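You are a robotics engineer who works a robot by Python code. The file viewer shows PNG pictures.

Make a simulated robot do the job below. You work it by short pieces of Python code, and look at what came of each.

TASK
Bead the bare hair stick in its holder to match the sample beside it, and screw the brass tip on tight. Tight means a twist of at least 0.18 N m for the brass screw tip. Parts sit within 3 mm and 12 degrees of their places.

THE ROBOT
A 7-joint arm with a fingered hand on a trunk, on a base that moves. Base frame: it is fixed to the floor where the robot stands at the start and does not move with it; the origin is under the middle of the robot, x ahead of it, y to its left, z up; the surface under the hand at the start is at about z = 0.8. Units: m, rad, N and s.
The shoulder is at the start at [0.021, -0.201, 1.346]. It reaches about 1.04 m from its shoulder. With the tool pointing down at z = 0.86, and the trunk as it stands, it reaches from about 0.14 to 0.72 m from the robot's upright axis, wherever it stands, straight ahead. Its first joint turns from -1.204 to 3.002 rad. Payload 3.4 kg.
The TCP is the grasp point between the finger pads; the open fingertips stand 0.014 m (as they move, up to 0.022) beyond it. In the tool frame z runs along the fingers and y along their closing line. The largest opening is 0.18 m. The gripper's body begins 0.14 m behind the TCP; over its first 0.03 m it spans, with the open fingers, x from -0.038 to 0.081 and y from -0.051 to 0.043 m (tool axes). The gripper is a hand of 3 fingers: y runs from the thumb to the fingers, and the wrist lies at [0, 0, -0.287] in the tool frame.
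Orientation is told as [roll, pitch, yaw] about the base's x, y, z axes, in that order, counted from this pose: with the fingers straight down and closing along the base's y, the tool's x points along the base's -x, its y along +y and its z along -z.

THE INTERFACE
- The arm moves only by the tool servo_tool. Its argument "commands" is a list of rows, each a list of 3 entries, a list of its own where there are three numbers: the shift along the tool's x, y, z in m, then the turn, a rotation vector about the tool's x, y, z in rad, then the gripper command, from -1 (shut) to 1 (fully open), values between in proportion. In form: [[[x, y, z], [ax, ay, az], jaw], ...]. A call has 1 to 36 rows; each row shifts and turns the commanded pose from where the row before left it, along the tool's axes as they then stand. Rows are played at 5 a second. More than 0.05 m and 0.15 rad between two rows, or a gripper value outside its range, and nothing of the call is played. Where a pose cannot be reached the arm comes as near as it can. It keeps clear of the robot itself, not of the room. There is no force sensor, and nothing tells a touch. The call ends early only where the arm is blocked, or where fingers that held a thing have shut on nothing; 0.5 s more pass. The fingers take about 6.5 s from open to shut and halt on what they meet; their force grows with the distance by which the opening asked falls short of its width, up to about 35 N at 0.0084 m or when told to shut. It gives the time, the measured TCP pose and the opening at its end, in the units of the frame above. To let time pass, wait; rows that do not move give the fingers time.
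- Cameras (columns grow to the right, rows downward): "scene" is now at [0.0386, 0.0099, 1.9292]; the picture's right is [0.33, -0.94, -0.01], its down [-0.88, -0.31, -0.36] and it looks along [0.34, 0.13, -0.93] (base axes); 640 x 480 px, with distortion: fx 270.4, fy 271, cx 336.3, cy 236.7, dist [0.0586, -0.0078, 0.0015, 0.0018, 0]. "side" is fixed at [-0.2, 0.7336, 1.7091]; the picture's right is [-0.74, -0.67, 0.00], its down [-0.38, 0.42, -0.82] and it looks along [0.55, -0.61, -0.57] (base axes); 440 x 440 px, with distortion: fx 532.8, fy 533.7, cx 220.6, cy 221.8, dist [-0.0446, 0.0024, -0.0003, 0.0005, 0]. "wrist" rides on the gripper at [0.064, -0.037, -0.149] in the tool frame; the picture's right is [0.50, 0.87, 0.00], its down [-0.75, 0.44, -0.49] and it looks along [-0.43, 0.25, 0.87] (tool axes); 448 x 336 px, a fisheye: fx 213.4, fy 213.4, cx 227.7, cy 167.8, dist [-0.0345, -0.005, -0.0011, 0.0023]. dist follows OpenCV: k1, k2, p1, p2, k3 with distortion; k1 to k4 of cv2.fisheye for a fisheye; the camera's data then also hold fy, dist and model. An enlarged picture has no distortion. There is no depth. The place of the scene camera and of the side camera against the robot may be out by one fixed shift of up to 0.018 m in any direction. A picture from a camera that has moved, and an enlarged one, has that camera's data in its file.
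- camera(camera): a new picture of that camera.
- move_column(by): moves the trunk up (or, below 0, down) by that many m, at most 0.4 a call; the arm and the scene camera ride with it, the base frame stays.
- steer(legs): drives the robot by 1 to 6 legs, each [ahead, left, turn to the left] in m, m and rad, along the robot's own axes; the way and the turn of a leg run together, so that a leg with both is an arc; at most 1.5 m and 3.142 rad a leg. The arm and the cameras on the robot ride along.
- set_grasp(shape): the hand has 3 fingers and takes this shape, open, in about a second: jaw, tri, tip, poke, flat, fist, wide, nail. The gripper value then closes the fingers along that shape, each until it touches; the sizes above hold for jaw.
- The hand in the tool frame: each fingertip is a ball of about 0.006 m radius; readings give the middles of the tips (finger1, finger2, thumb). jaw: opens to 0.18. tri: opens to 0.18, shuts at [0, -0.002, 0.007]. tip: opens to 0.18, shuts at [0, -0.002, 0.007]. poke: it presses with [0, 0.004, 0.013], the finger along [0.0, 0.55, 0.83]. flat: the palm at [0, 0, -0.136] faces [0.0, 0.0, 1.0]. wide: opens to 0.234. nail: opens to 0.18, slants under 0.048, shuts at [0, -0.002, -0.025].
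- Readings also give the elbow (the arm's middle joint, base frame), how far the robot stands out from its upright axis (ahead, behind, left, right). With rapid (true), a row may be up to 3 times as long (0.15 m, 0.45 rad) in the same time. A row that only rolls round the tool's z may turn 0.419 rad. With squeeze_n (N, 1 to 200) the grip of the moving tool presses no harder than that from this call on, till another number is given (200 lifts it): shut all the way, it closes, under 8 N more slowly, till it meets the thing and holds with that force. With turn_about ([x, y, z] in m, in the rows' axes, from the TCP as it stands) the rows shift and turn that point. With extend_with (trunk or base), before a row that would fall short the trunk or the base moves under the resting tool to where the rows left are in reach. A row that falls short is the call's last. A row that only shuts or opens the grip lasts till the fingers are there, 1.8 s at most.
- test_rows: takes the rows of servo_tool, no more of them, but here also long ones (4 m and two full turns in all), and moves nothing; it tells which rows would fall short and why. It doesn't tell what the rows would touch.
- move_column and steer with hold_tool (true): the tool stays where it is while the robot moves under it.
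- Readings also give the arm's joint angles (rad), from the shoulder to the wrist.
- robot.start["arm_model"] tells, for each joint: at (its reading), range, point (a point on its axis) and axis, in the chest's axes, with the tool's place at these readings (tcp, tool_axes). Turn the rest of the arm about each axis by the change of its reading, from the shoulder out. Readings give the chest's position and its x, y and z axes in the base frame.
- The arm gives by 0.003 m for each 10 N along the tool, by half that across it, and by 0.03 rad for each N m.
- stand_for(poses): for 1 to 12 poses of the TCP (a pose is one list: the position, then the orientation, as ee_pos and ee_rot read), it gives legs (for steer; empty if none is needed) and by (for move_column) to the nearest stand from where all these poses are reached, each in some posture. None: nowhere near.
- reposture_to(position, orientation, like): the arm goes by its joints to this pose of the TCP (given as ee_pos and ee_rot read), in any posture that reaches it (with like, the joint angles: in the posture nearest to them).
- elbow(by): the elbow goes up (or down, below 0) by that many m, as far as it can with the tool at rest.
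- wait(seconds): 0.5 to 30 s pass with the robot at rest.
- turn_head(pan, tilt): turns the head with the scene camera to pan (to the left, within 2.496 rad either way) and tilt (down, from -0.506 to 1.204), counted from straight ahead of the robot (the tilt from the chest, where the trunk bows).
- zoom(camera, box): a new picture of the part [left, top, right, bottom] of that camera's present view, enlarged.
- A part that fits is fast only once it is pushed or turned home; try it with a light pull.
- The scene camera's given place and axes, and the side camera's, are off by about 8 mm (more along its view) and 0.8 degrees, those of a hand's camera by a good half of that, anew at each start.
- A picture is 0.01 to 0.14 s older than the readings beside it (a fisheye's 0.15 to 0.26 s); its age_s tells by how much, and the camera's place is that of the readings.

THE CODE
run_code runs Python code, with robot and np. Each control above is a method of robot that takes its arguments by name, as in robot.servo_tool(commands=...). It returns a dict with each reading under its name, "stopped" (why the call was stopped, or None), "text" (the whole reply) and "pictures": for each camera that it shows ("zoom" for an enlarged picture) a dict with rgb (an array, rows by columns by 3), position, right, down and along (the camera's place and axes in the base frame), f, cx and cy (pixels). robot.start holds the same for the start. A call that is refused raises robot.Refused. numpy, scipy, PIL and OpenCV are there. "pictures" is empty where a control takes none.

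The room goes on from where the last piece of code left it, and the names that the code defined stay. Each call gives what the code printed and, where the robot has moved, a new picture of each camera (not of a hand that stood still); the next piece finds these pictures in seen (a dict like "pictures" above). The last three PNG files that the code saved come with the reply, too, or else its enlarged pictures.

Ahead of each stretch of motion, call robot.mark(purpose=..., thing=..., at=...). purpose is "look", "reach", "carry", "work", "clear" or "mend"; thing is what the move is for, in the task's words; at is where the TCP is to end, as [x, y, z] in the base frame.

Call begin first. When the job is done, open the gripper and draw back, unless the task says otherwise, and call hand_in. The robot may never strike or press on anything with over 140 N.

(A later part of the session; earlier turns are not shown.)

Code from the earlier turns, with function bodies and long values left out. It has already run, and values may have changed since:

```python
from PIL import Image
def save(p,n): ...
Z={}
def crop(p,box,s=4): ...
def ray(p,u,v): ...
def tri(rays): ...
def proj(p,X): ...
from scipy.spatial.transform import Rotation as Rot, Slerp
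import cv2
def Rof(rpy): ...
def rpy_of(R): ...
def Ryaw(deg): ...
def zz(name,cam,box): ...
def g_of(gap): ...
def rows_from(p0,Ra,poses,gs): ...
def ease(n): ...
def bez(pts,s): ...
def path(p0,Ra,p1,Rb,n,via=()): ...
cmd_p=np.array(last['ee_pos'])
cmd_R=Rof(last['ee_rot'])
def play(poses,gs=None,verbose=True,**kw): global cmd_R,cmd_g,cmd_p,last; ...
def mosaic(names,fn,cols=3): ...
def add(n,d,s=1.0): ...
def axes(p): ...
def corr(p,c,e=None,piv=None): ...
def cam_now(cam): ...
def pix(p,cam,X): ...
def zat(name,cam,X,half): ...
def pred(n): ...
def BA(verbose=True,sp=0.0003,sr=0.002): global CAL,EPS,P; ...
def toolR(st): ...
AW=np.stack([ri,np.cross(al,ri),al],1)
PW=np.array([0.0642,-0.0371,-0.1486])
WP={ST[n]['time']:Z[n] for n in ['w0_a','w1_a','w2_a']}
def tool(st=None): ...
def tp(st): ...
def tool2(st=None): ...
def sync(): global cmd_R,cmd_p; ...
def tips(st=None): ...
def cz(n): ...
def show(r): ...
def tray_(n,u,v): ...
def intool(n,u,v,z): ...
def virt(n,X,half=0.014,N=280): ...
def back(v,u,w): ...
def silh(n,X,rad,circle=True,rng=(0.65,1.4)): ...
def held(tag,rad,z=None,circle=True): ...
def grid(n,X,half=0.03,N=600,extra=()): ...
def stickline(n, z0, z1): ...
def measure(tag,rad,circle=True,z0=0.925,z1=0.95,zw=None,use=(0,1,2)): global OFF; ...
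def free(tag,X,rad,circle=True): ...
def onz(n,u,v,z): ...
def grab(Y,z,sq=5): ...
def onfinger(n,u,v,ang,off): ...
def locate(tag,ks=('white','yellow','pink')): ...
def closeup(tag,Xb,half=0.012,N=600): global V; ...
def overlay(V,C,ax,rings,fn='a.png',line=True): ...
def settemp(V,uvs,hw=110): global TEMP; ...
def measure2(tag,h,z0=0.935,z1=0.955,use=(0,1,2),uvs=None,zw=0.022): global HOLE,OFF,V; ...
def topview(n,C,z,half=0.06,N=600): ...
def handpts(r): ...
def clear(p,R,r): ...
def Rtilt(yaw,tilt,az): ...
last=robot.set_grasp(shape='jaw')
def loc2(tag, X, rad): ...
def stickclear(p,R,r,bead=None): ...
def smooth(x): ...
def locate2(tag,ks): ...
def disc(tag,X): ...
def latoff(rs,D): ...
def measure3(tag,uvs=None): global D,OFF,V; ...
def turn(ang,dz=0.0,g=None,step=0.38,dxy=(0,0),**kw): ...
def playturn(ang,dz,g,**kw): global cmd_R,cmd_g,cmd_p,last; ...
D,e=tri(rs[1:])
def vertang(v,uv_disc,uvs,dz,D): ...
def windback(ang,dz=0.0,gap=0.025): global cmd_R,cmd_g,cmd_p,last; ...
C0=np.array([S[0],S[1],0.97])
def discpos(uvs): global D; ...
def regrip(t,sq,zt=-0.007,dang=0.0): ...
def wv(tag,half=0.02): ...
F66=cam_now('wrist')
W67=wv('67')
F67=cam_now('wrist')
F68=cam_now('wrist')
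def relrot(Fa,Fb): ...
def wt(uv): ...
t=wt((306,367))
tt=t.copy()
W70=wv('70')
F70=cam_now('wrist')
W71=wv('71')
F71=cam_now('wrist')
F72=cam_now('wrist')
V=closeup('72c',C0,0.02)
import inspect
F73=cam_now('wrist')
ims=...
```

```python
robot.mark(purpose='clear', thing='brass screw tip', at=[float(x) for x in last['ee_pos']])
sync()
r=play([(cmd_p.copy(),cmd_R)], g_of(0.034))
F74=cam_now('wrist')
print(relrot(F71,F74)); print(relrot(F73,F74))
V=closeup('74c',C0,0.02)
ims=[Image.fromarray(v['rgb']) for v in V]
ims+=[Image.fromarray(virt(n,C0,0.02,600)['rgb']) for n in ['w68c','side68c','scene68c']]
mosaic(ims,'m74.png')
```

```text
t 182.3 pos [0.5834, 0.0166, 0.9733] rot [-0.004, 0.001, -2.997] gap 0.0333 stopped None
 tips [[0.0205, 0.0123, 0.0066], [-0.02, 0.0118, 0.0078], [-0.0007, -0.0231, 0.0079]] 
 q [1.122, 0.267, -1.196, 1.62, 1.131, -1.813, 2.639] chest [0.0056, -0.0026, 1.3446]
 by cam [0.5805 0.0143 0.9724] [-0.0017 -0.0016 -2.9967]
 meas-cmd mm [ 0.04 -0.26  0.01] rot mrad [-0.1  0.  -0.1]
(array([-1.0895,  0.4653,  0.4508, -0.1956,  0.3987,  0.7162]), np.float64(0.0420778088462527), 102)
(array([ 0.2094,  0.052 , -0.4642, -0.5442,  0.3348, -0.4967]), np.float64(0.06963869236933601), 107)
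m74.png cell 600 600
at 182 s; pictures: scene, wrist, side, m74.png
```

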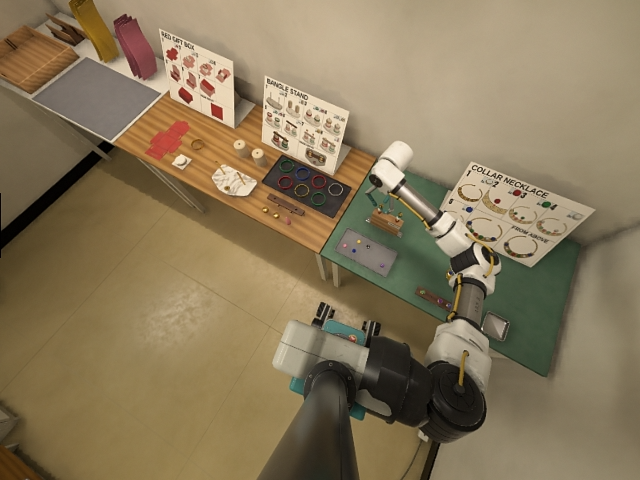

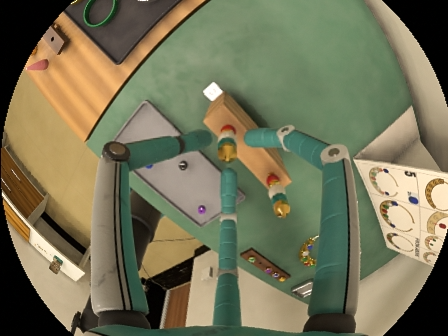

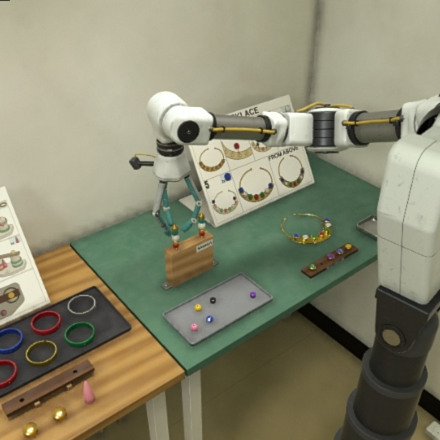

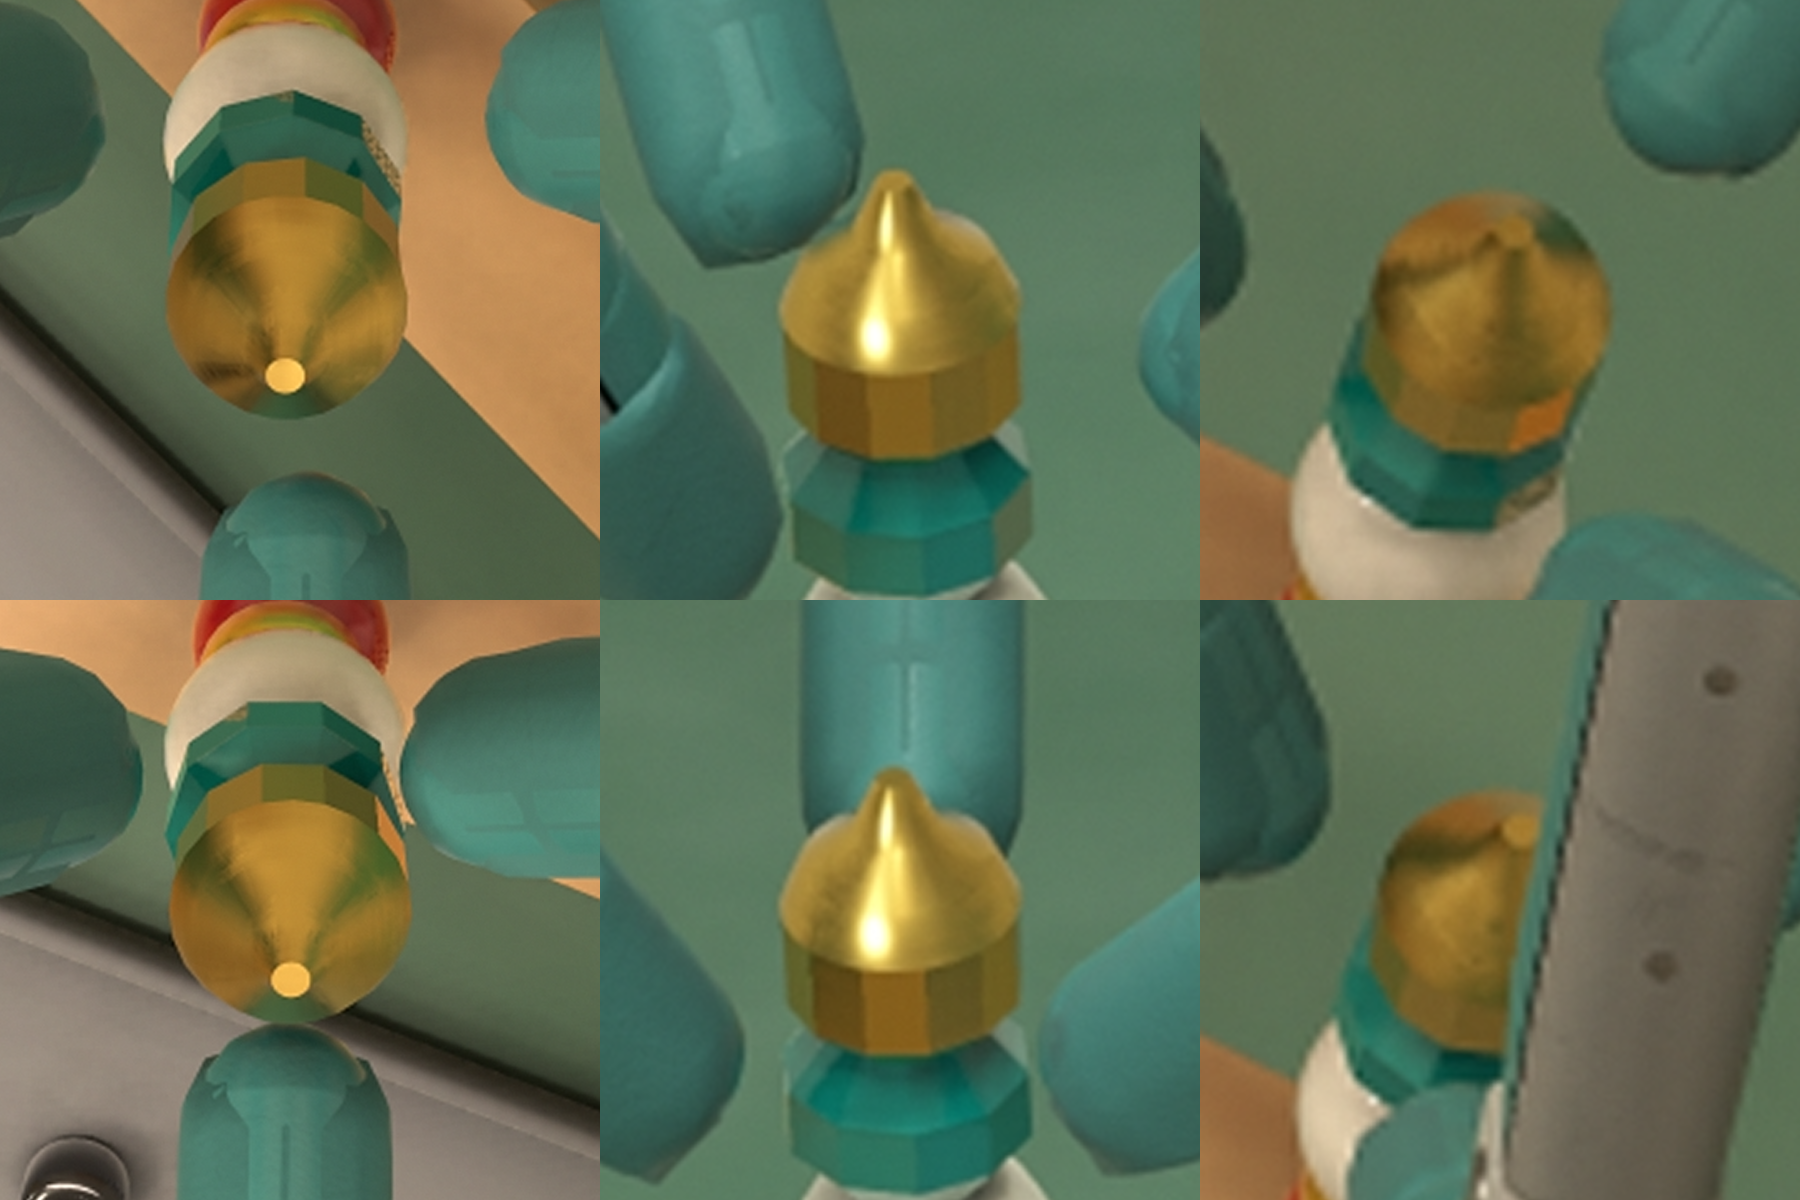

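```python
from PIL import ImageDraw
tags=['66c','67c','68c','69c','71c','72c','74c']
ims=[]
Xc=C0-np.array([0,0,0.008])
for t in tags:
    v=virt('side'+t,Xc,0.018,450);im=Image.fromarray(v['rgb']);ImageDraw.Draw(im).text((5,5),t,fill=(255,255,255));ims.append(im)
mosaic(ims,'m75.png',4)
zat('side74b','side',C0-[0,0,0.028],25)
mosaic(['side66b','side67b','side71b','side74b'],'m75b.png',4)
ims=[]
for t in tags:
    v=virt('w'+t,Xc,0.016,450);im=Image.fromarray(v['rgb']);ImageDraw.Draw(im).text((5,5),t,fill=(255,255,255));ims.append(im)
    print(t,np.degrees(np.arctan2(-v['along'][1],-v['along'][0])))
mosaic(ims,'m75w.png',4)
```

```text
m75.png cell 450 450
m75b.png cell 440 440
66c 30.200921474053242
67c 13.851018808877036
68c 14.90453308758564
69c 72.51752193002487
71c 37.7108336351006
72c 38.1403489741492
74c 37.96514910171366
m75w.png cell 450 450
at 182 s; pictures: m75.png, m75b.png, m75w.png
```

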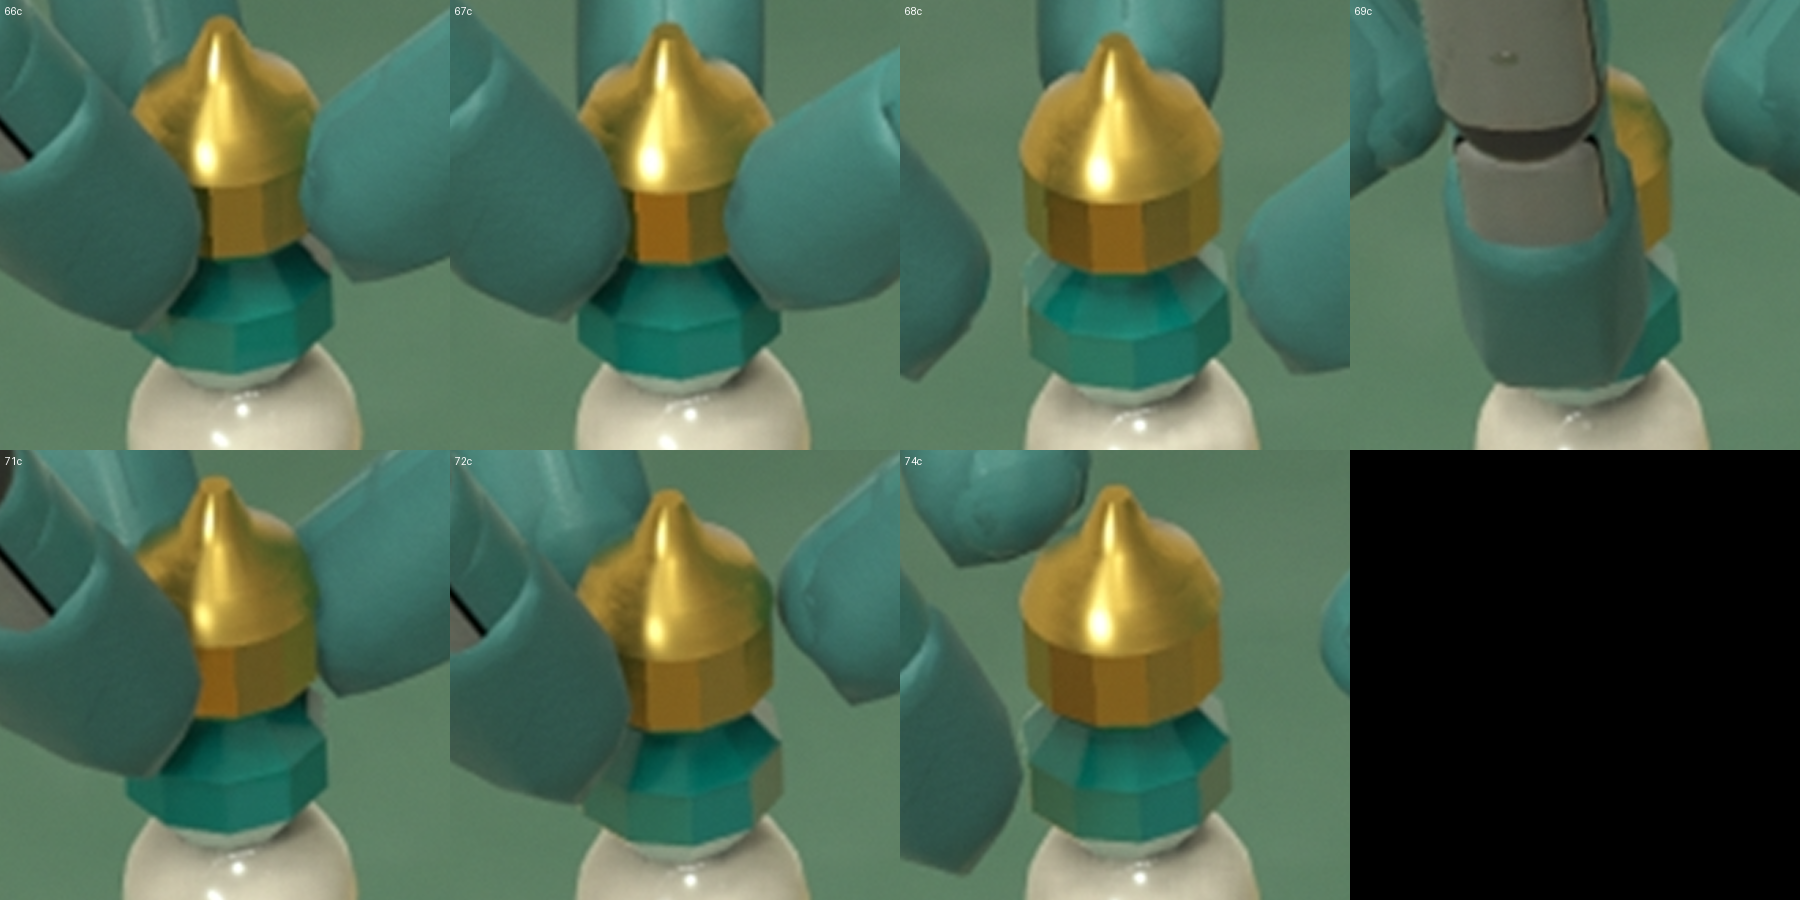

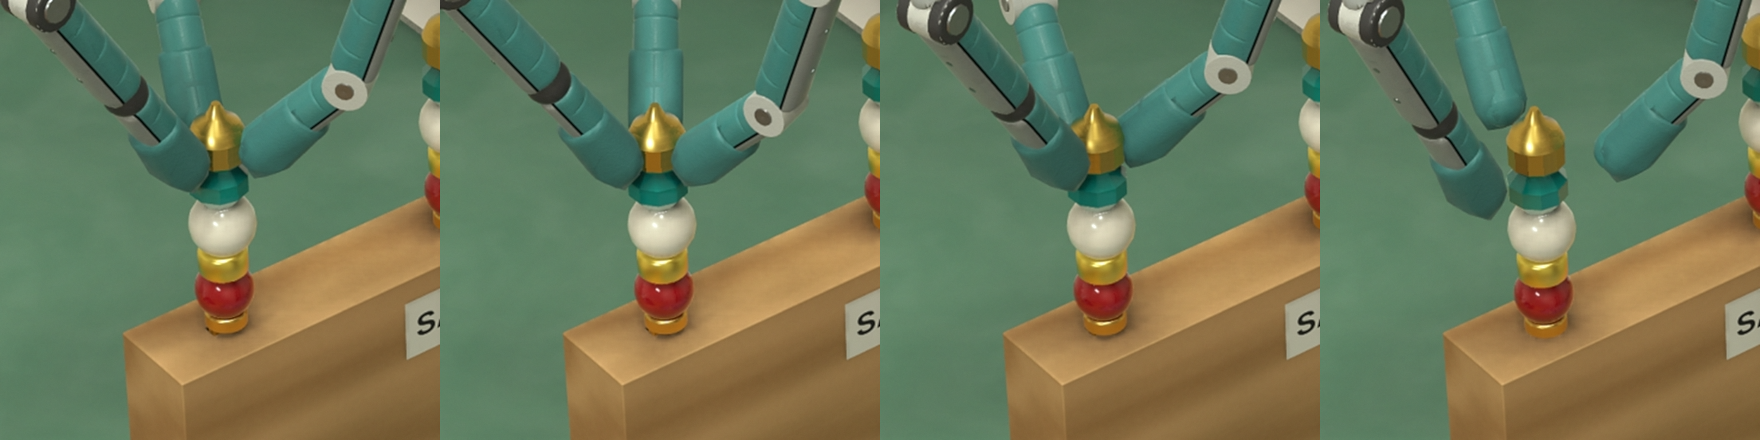

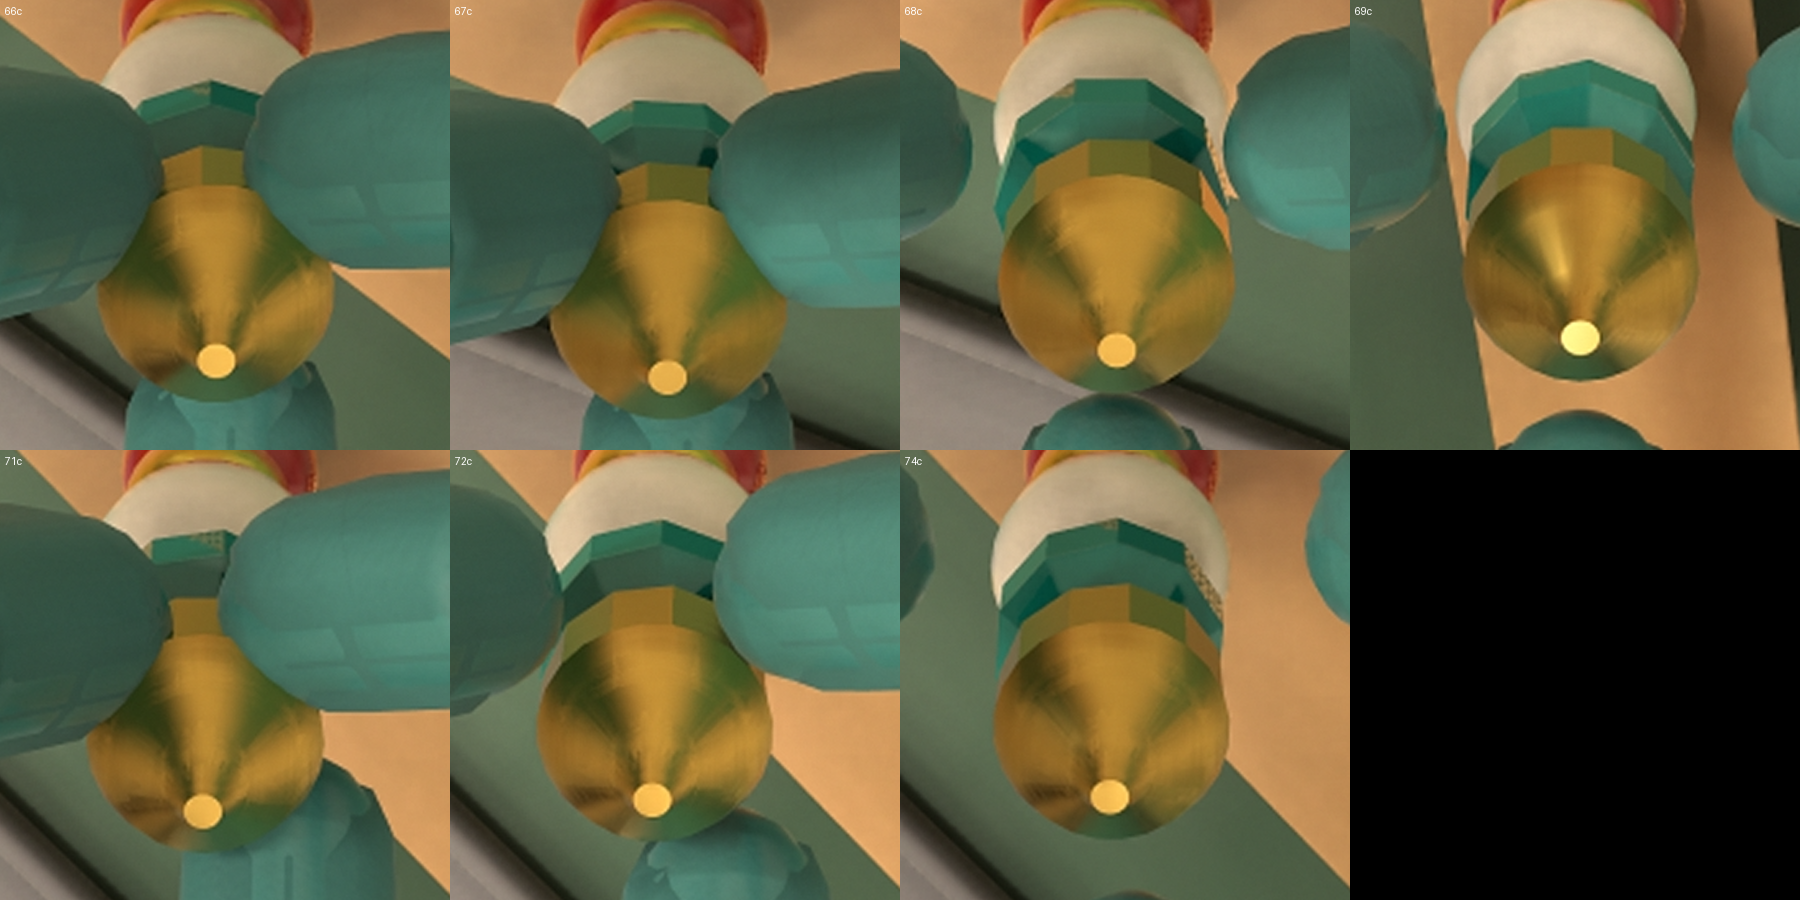

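```python
ims=[]
for t in ['w66','w67','w68','w70','w71']:
    im=Image.fromarray(np.asarray(Z[t]['rgb']).astype('uint8')).resize((600,600),Image.BICUBIC);d=ImageDraw.Draw(im);d.text((5,5),t,fill=(255,255,255))
    for k in range(0,600,100): d.line([(k,0),(k,600)],fill=(255,255,255),width=1);d.line([(0,k),(600,k)],fill=(255,255,255),width=1)
    ims.append(im)
wv('74')
im=Image.fromarray(np.asarray(Z['w74']['rgb']).astype('uint8')).resize((600,600),Image.BICUBIC);d=ImageDraw.Draw(im)
for k in range(0,600,100): d.line([(k,0),(k,600)],fill=(255,255,255),width=1);d.line([(0,k),(600,k)],fill=(255,255,255),width=1)
ims.append(im)
mosaic(ims,'m76.png',3)
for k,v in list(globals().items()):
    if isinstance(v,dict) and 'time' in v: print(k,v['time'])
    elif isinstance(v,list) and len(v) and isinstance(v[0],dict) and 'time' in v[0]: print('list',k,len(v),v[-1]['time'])
print([k for k in last.keys()])
print(last['joint angles'] if 'joint angles' in last else None)
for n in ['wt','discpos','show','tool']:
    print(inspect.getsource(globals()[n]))
print(Z['w71'].keys())
```

```text
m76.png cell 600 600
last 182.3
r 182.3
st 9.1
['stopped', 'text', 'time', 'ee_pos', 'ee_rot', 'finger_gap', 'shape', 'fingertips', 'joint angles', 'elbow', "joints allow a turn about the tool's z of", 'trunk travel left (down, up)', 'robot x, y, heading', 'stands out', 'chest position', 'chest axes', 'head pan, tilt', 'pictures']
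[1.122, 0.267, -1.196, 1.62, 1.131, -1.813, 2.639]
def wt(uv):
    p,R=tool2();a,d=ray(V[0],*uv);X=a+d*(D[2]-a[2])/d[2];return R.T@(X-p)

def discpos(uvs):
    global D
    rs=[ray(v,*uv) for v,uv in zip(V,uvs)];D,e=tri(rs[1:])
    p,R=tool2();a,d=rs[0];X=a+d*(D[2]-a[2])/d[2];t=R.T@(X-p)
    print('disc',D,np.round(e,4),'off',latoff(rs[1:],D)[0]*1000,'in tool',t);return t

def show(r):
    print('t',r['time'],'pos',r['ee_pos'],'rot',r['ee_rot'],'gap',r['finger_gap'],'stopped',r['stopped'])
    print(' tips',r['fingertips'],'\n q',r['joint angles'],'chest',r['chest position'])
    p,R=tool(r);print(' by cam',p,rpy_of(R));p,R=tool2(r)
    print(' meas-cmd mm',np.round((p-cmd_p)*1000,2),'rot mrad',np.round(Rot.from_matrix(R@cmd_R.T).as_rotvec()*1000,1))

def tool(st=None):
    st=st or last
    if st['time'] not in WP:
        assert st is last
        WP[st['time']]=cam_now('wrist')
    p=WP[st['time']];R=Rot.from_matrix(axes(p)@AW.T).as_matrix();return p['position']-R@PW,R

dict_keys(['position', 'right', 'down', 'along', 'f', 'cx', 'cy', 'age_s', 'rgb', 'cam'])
at 182 s; pictures: m76.png
```

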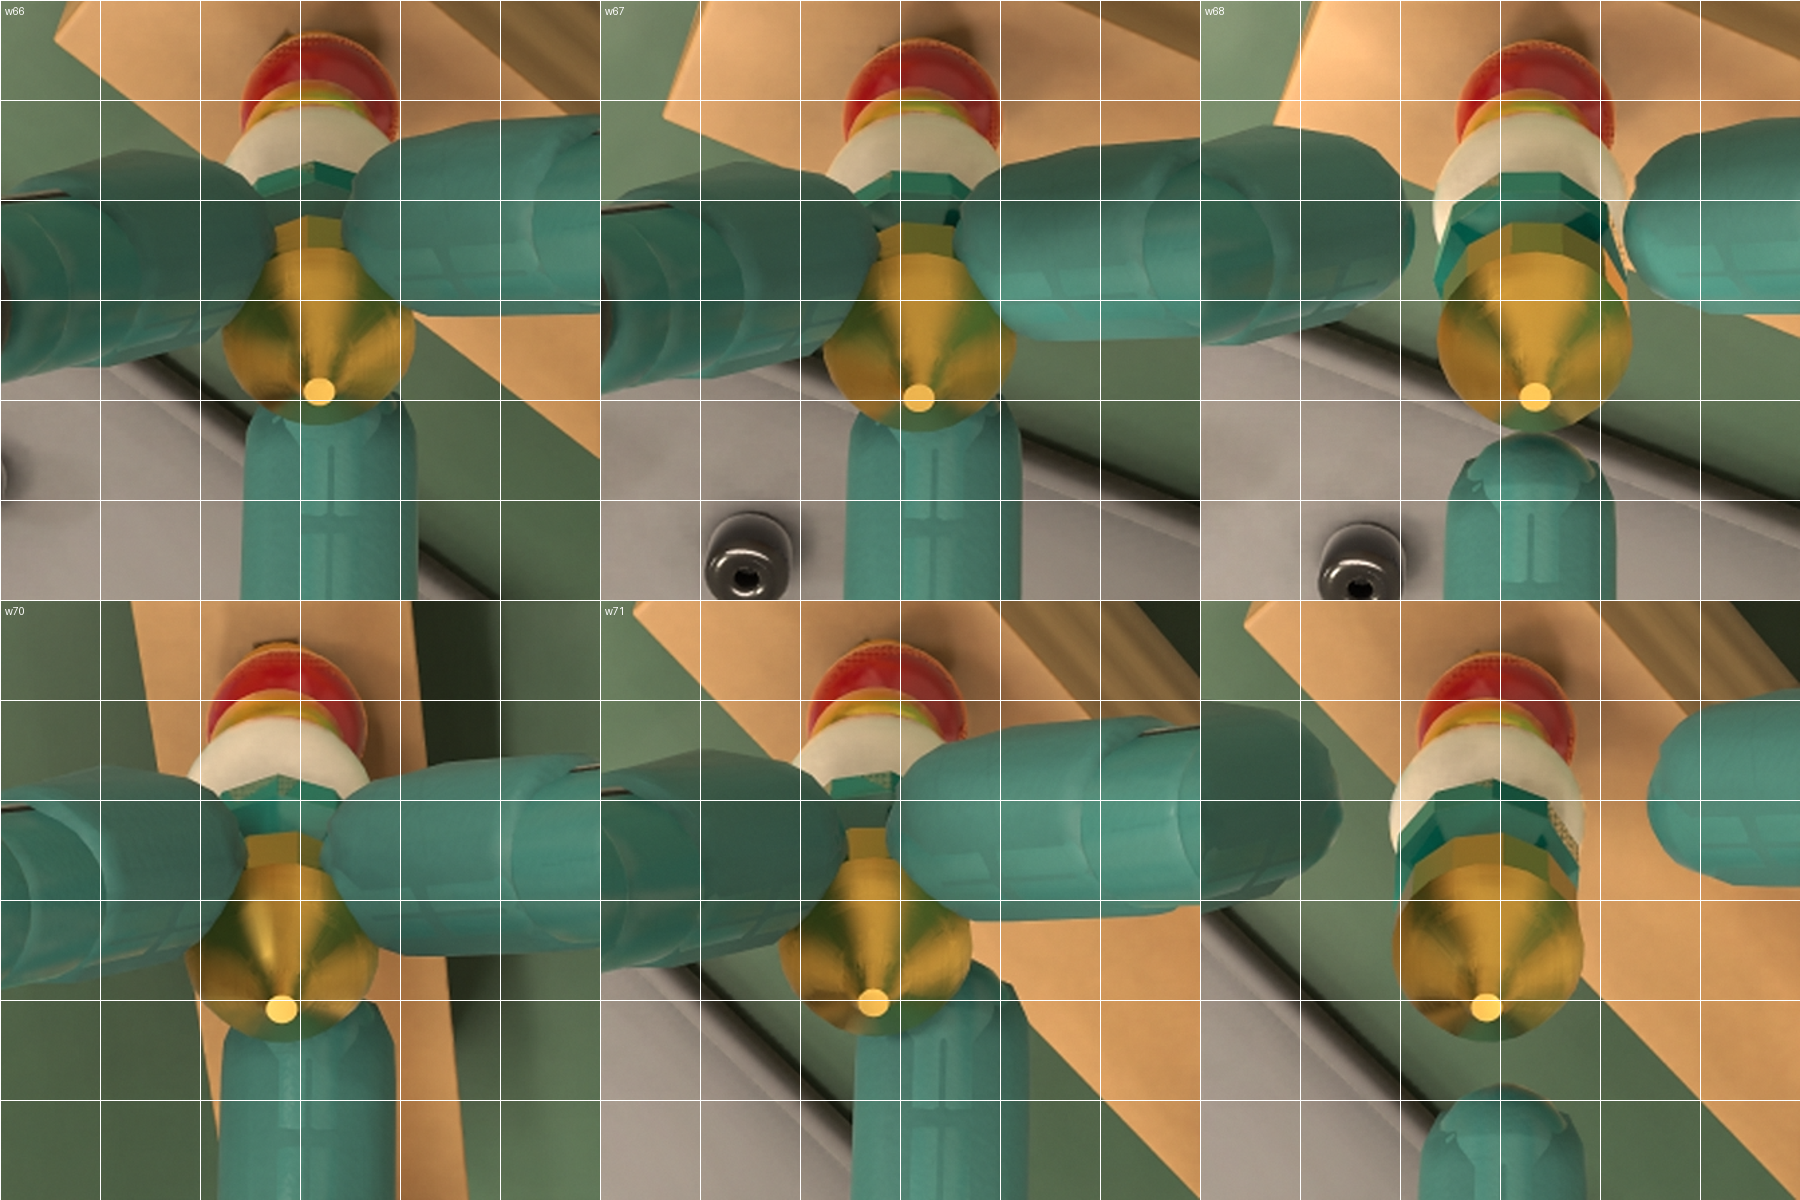

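```python
def toolview(zn,F,half=0.022,N=600,lab=None):
    c=Z[zn];A=axes(F);R=Rot.from_matrix(A@AW.T).as_matrix()
    d=np.array([0,0,0.007])-PW;Dd=np.linalg.norm(d);d=d/Dd
    r_=np.cross(AW[:,1],d);r_/=np.linalg.norm(r_);dn=np.cross(d,r_);f=N/2*Dd/half
    uu,vv=np.meshgrid(np.arange(N),np.arange(N));dirs=(d+r_*((uu-N/2)/f)[...,None]+dn*((vv-N/2)/f)[...,None])@R.T
    z=dirs@np.array(c['along']);mx=c['cx']+c['f']*(dirs@np.array(c['right']))/z;my=c['cy']+c['f']*(dirs@np.array(c['down']))/z
    im=Image.fromarray(cv2.remap(np.asarray(c['rgb']).astype('uint8'),mx.astype('float32'),my.astype('float32'),cv2.INTER_CUBIC))
    dr=ImageDraw.Draw(im)
    for k in range(0,N,100):
        for j in range(0,N,10): dr.point([(k,j),(j,k)],fill=(255,255,255))
    dr.text((5,5),lab or zn,fill=(255,255,255));return im
mosaic([toolview('w66',F66),toolview('w67',F67),toolview('w68',F68),toolview('w70',F70),toolview('w71',F71),toolview('w74',F74)],'m77.png',3)
t=discpos([(285,376),(294,178),(317,232)])
print(sorted(WP.keys())[-16:])
```

```text
m77.png cell 600 600
disc [0.5814 0.0157 0.9802] [0. 0.] off [ 0.0195 -0.377   0.    ] in tool [-0.0011 -0.0005 -0.0074]
[152.2, 153.6, 156.3, 158.7, 163.1, 164.4, 166.3, 168.5, 171.2, 172.8, 173.9, 176.7, 178.3, 180.3, 181.5, 182.3]
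at 182 s; pictures: m77.png
```

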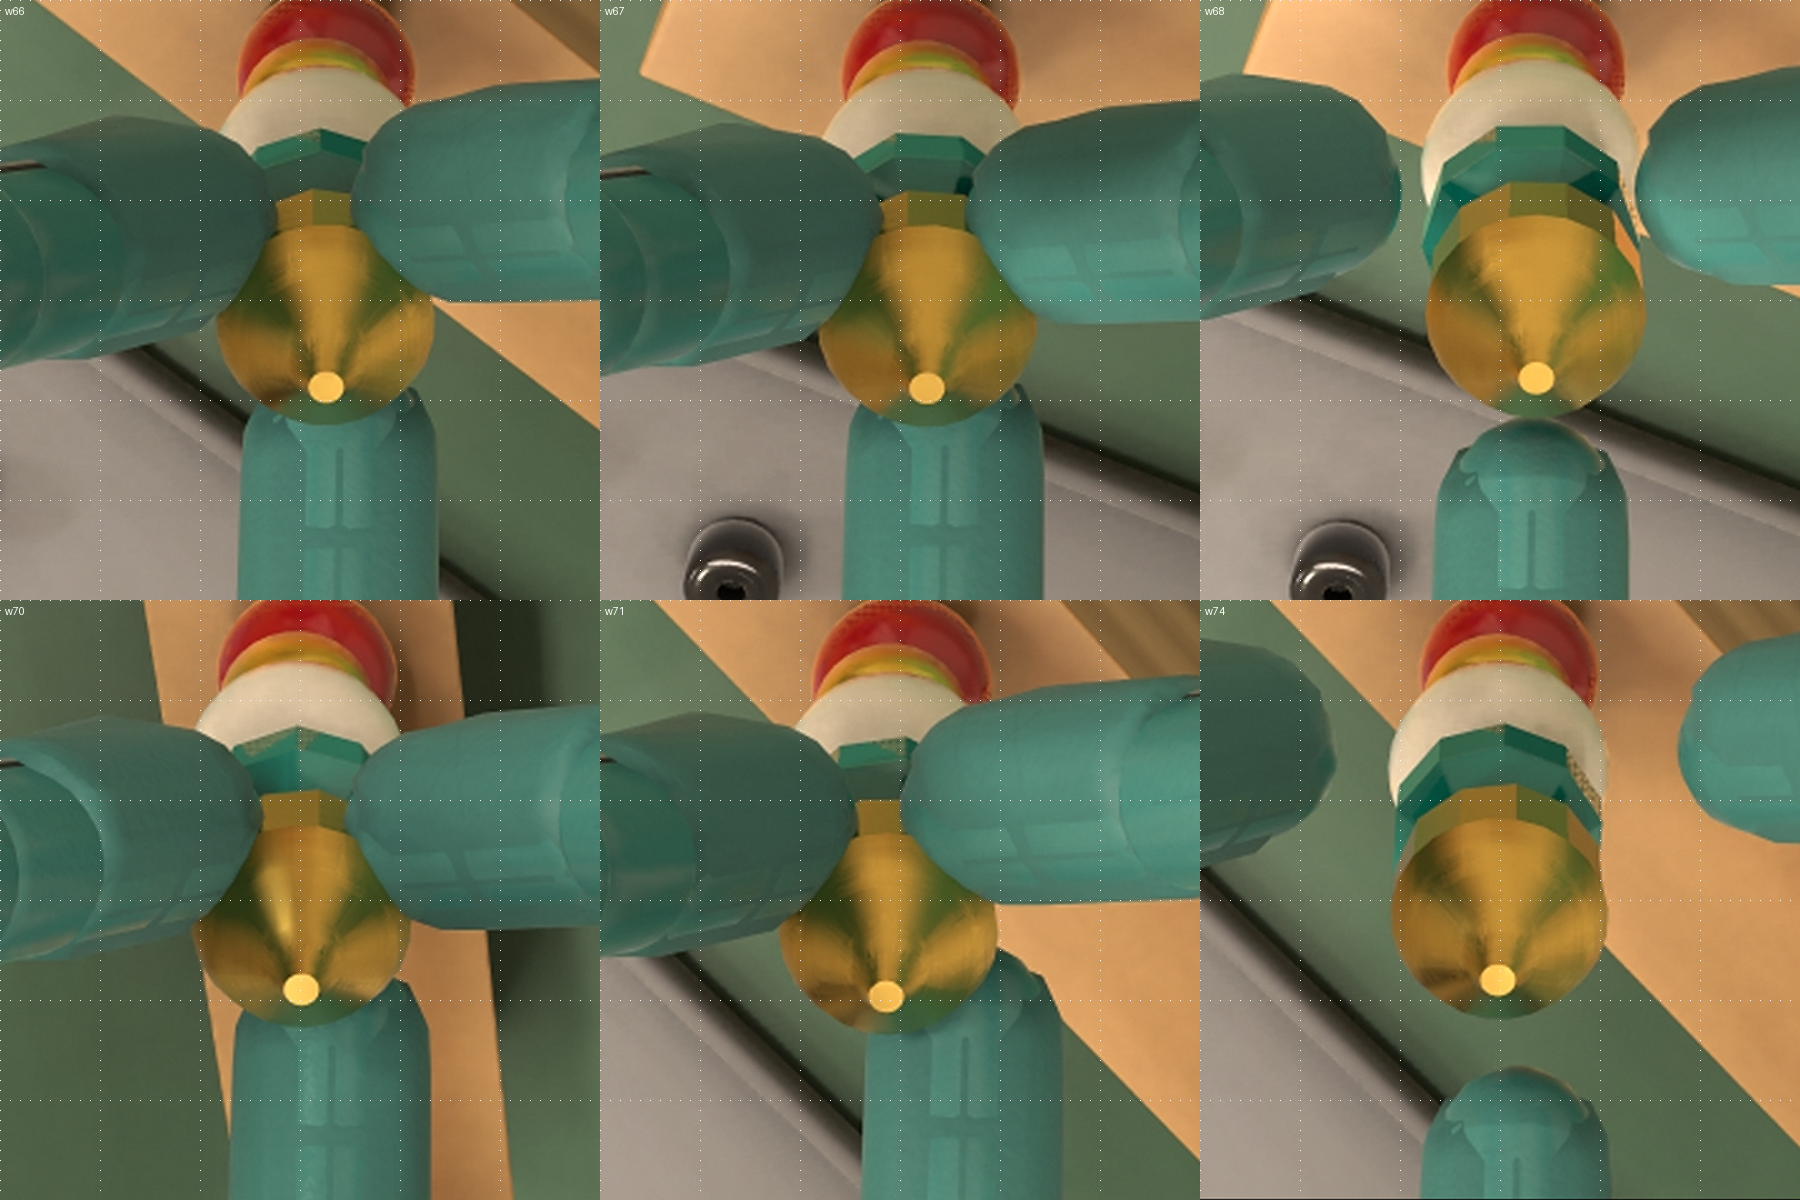

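```python
LOG=[dict(tag='74',st=last,F=F74,cmd=(cmd_p.copy(),cmd_R.copy()))]
sync()
c0=cmd_p+cmd_R@np.array([-0.0009,-0.0006,0.0001]);R1=cmd_R@Rot.from_rotvec([0,0,-np.radians(30)]).as_matrix()
robot.mark(purpose='reach',thing='brass screw tip',at=[float(x) for x in c0])
ps=[(cmd_p+(c0-cmd_p)*s,cmd_R@Rot.from_rotvec([0,0,-np.radians(30)*s]).as_matrix()) for s in (0.22,0.5,0.78,1.0)]
r=play(ps+[(c0,R1)]*2,[g_of(0.032),g_of(0.030),g_of(0.028),g_of(0.026),-1,-1],squeeze_n=200)
def snap(tag):
    V=closeup(tag+'c',C0,0.02);wv(tag);F=cam_now('wrist');LOG.append(dict(tag=tag,st=last,F=F,cmd=(cmd_p.copy(),cmd_R.copy())))
    return [toolview('w'+tag,F),Image.fromarray(V[1]['rgb']),Image.fromarray(V[2]['rgb'])]
I78=snap('78');mosaic(I78,'m78.png')
```

```text
t 184.9 pos [0.5815, 0.0165, 0.9733] rot [0.003, 0.007, -2.477] gap 0.0115 stopped None
 tips [[0.0099, 0.0065, 0.0066], [-0.0115, 0.0064, 0.0073], [-0.0005, -0.0094, 0.0053]] 
 q [1.166, 0.29, -1.262, 1.635, 1.176, -1.766, 2.15] chest [0.0059, -0.0027, 1.3447]
 by cam [0.5787 0.016  0.9727] [ 0.0035  0.0053 -2.4759]
 meas-cmd mm [-0.87  0.29  0.22] rot mrad [-1.5 -7.5 -3.2]
m78.png cell 600 600
at 185 s; pictures: scene, wrist, side, m78.png
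```

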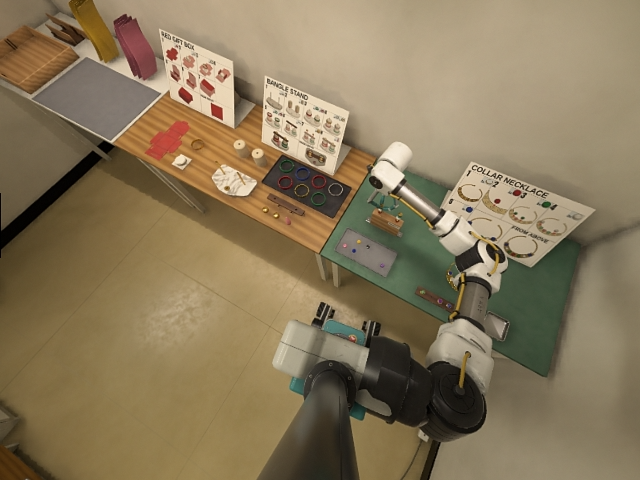

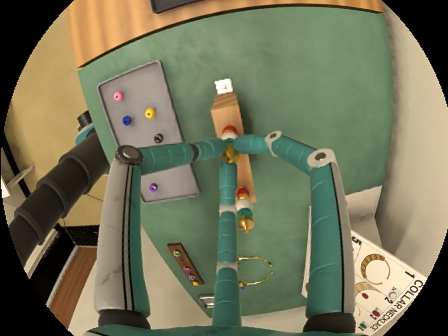

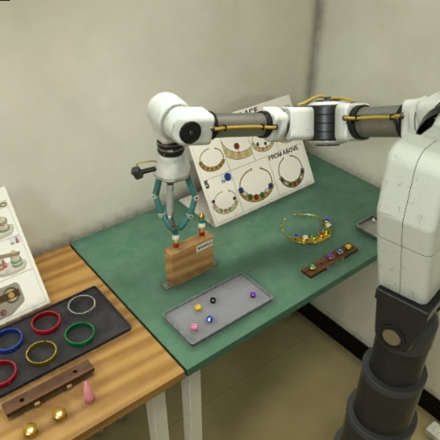

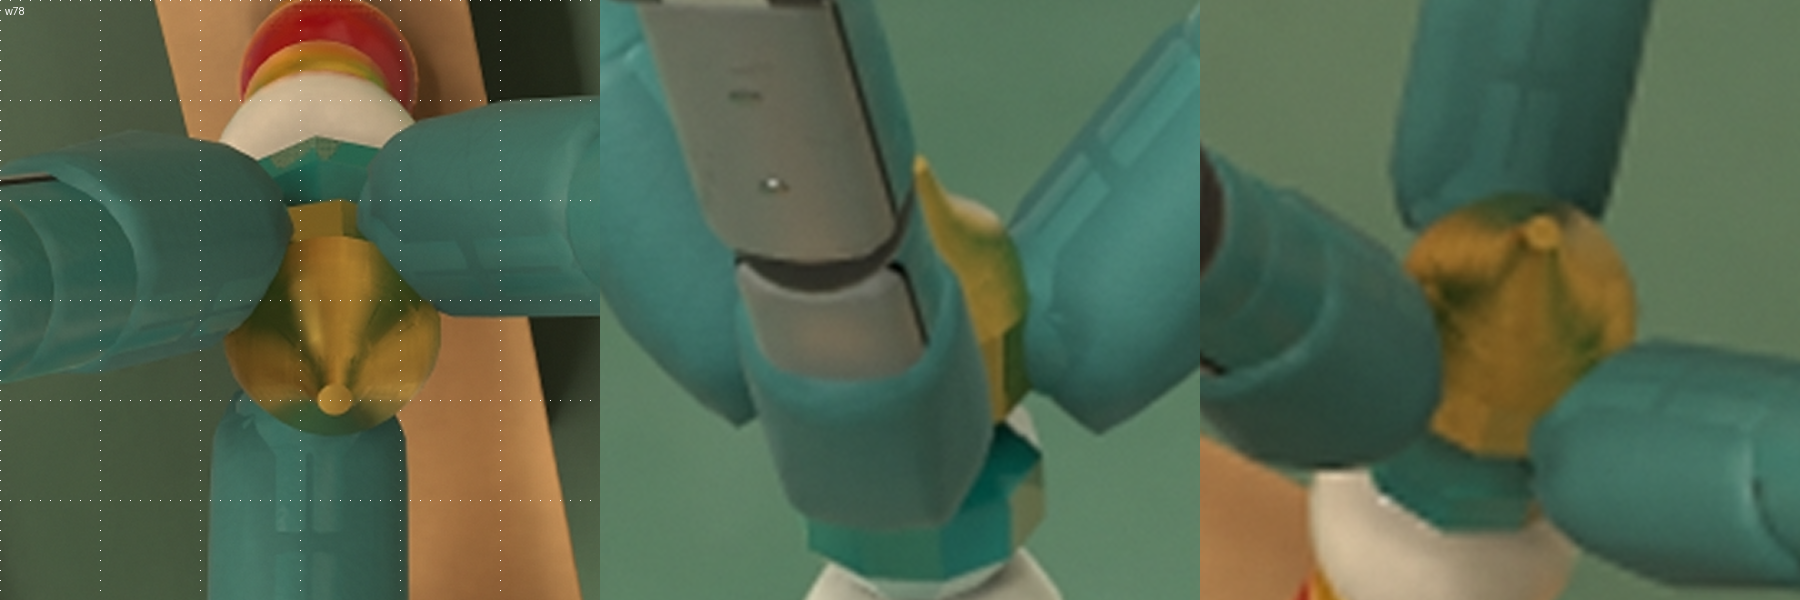

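```python
robot.mark(purpose='work',thing='brass screw tip',at=[float(x) for x in c0])
r=playturn(np.radians(20),0.0,-1,step=0.18)
I79=snap('79');mosaic(I78+I79,'m79.png')
print('az',np.degrees(np.arctan2(-V[0]['along'][1],-V[0]['along'][0])))
```

```text
t 186.1 pos [0.5815, 0.0166, 0.973] rot [-0.001, 0.004, -2.831] gap 0.0119 stopped None
 tips [[0.0108, 0.0014, 0.0075], [-0.007, 0.0102, 0.0064], [-0.0006, -0.0077, 0.0056]] 
 q [1.141, 0.279, -1.23, 1.63, 1.15, -1.789, 2.491] chest [0.0056, -0.0027, 1.3458]
 by cam [0.5799 0.0153 0.9715] [ 0.0006  0.0045 -2.8307]
 meas-cmd mm [ 0.62 -0.3  -0.73] rot mrad [ 0.3  2.9 -5.3]
m79.png cell 600 600
az 48.962445692534864
at 186 s; pictures: scene, wrist, side, m79.png
```

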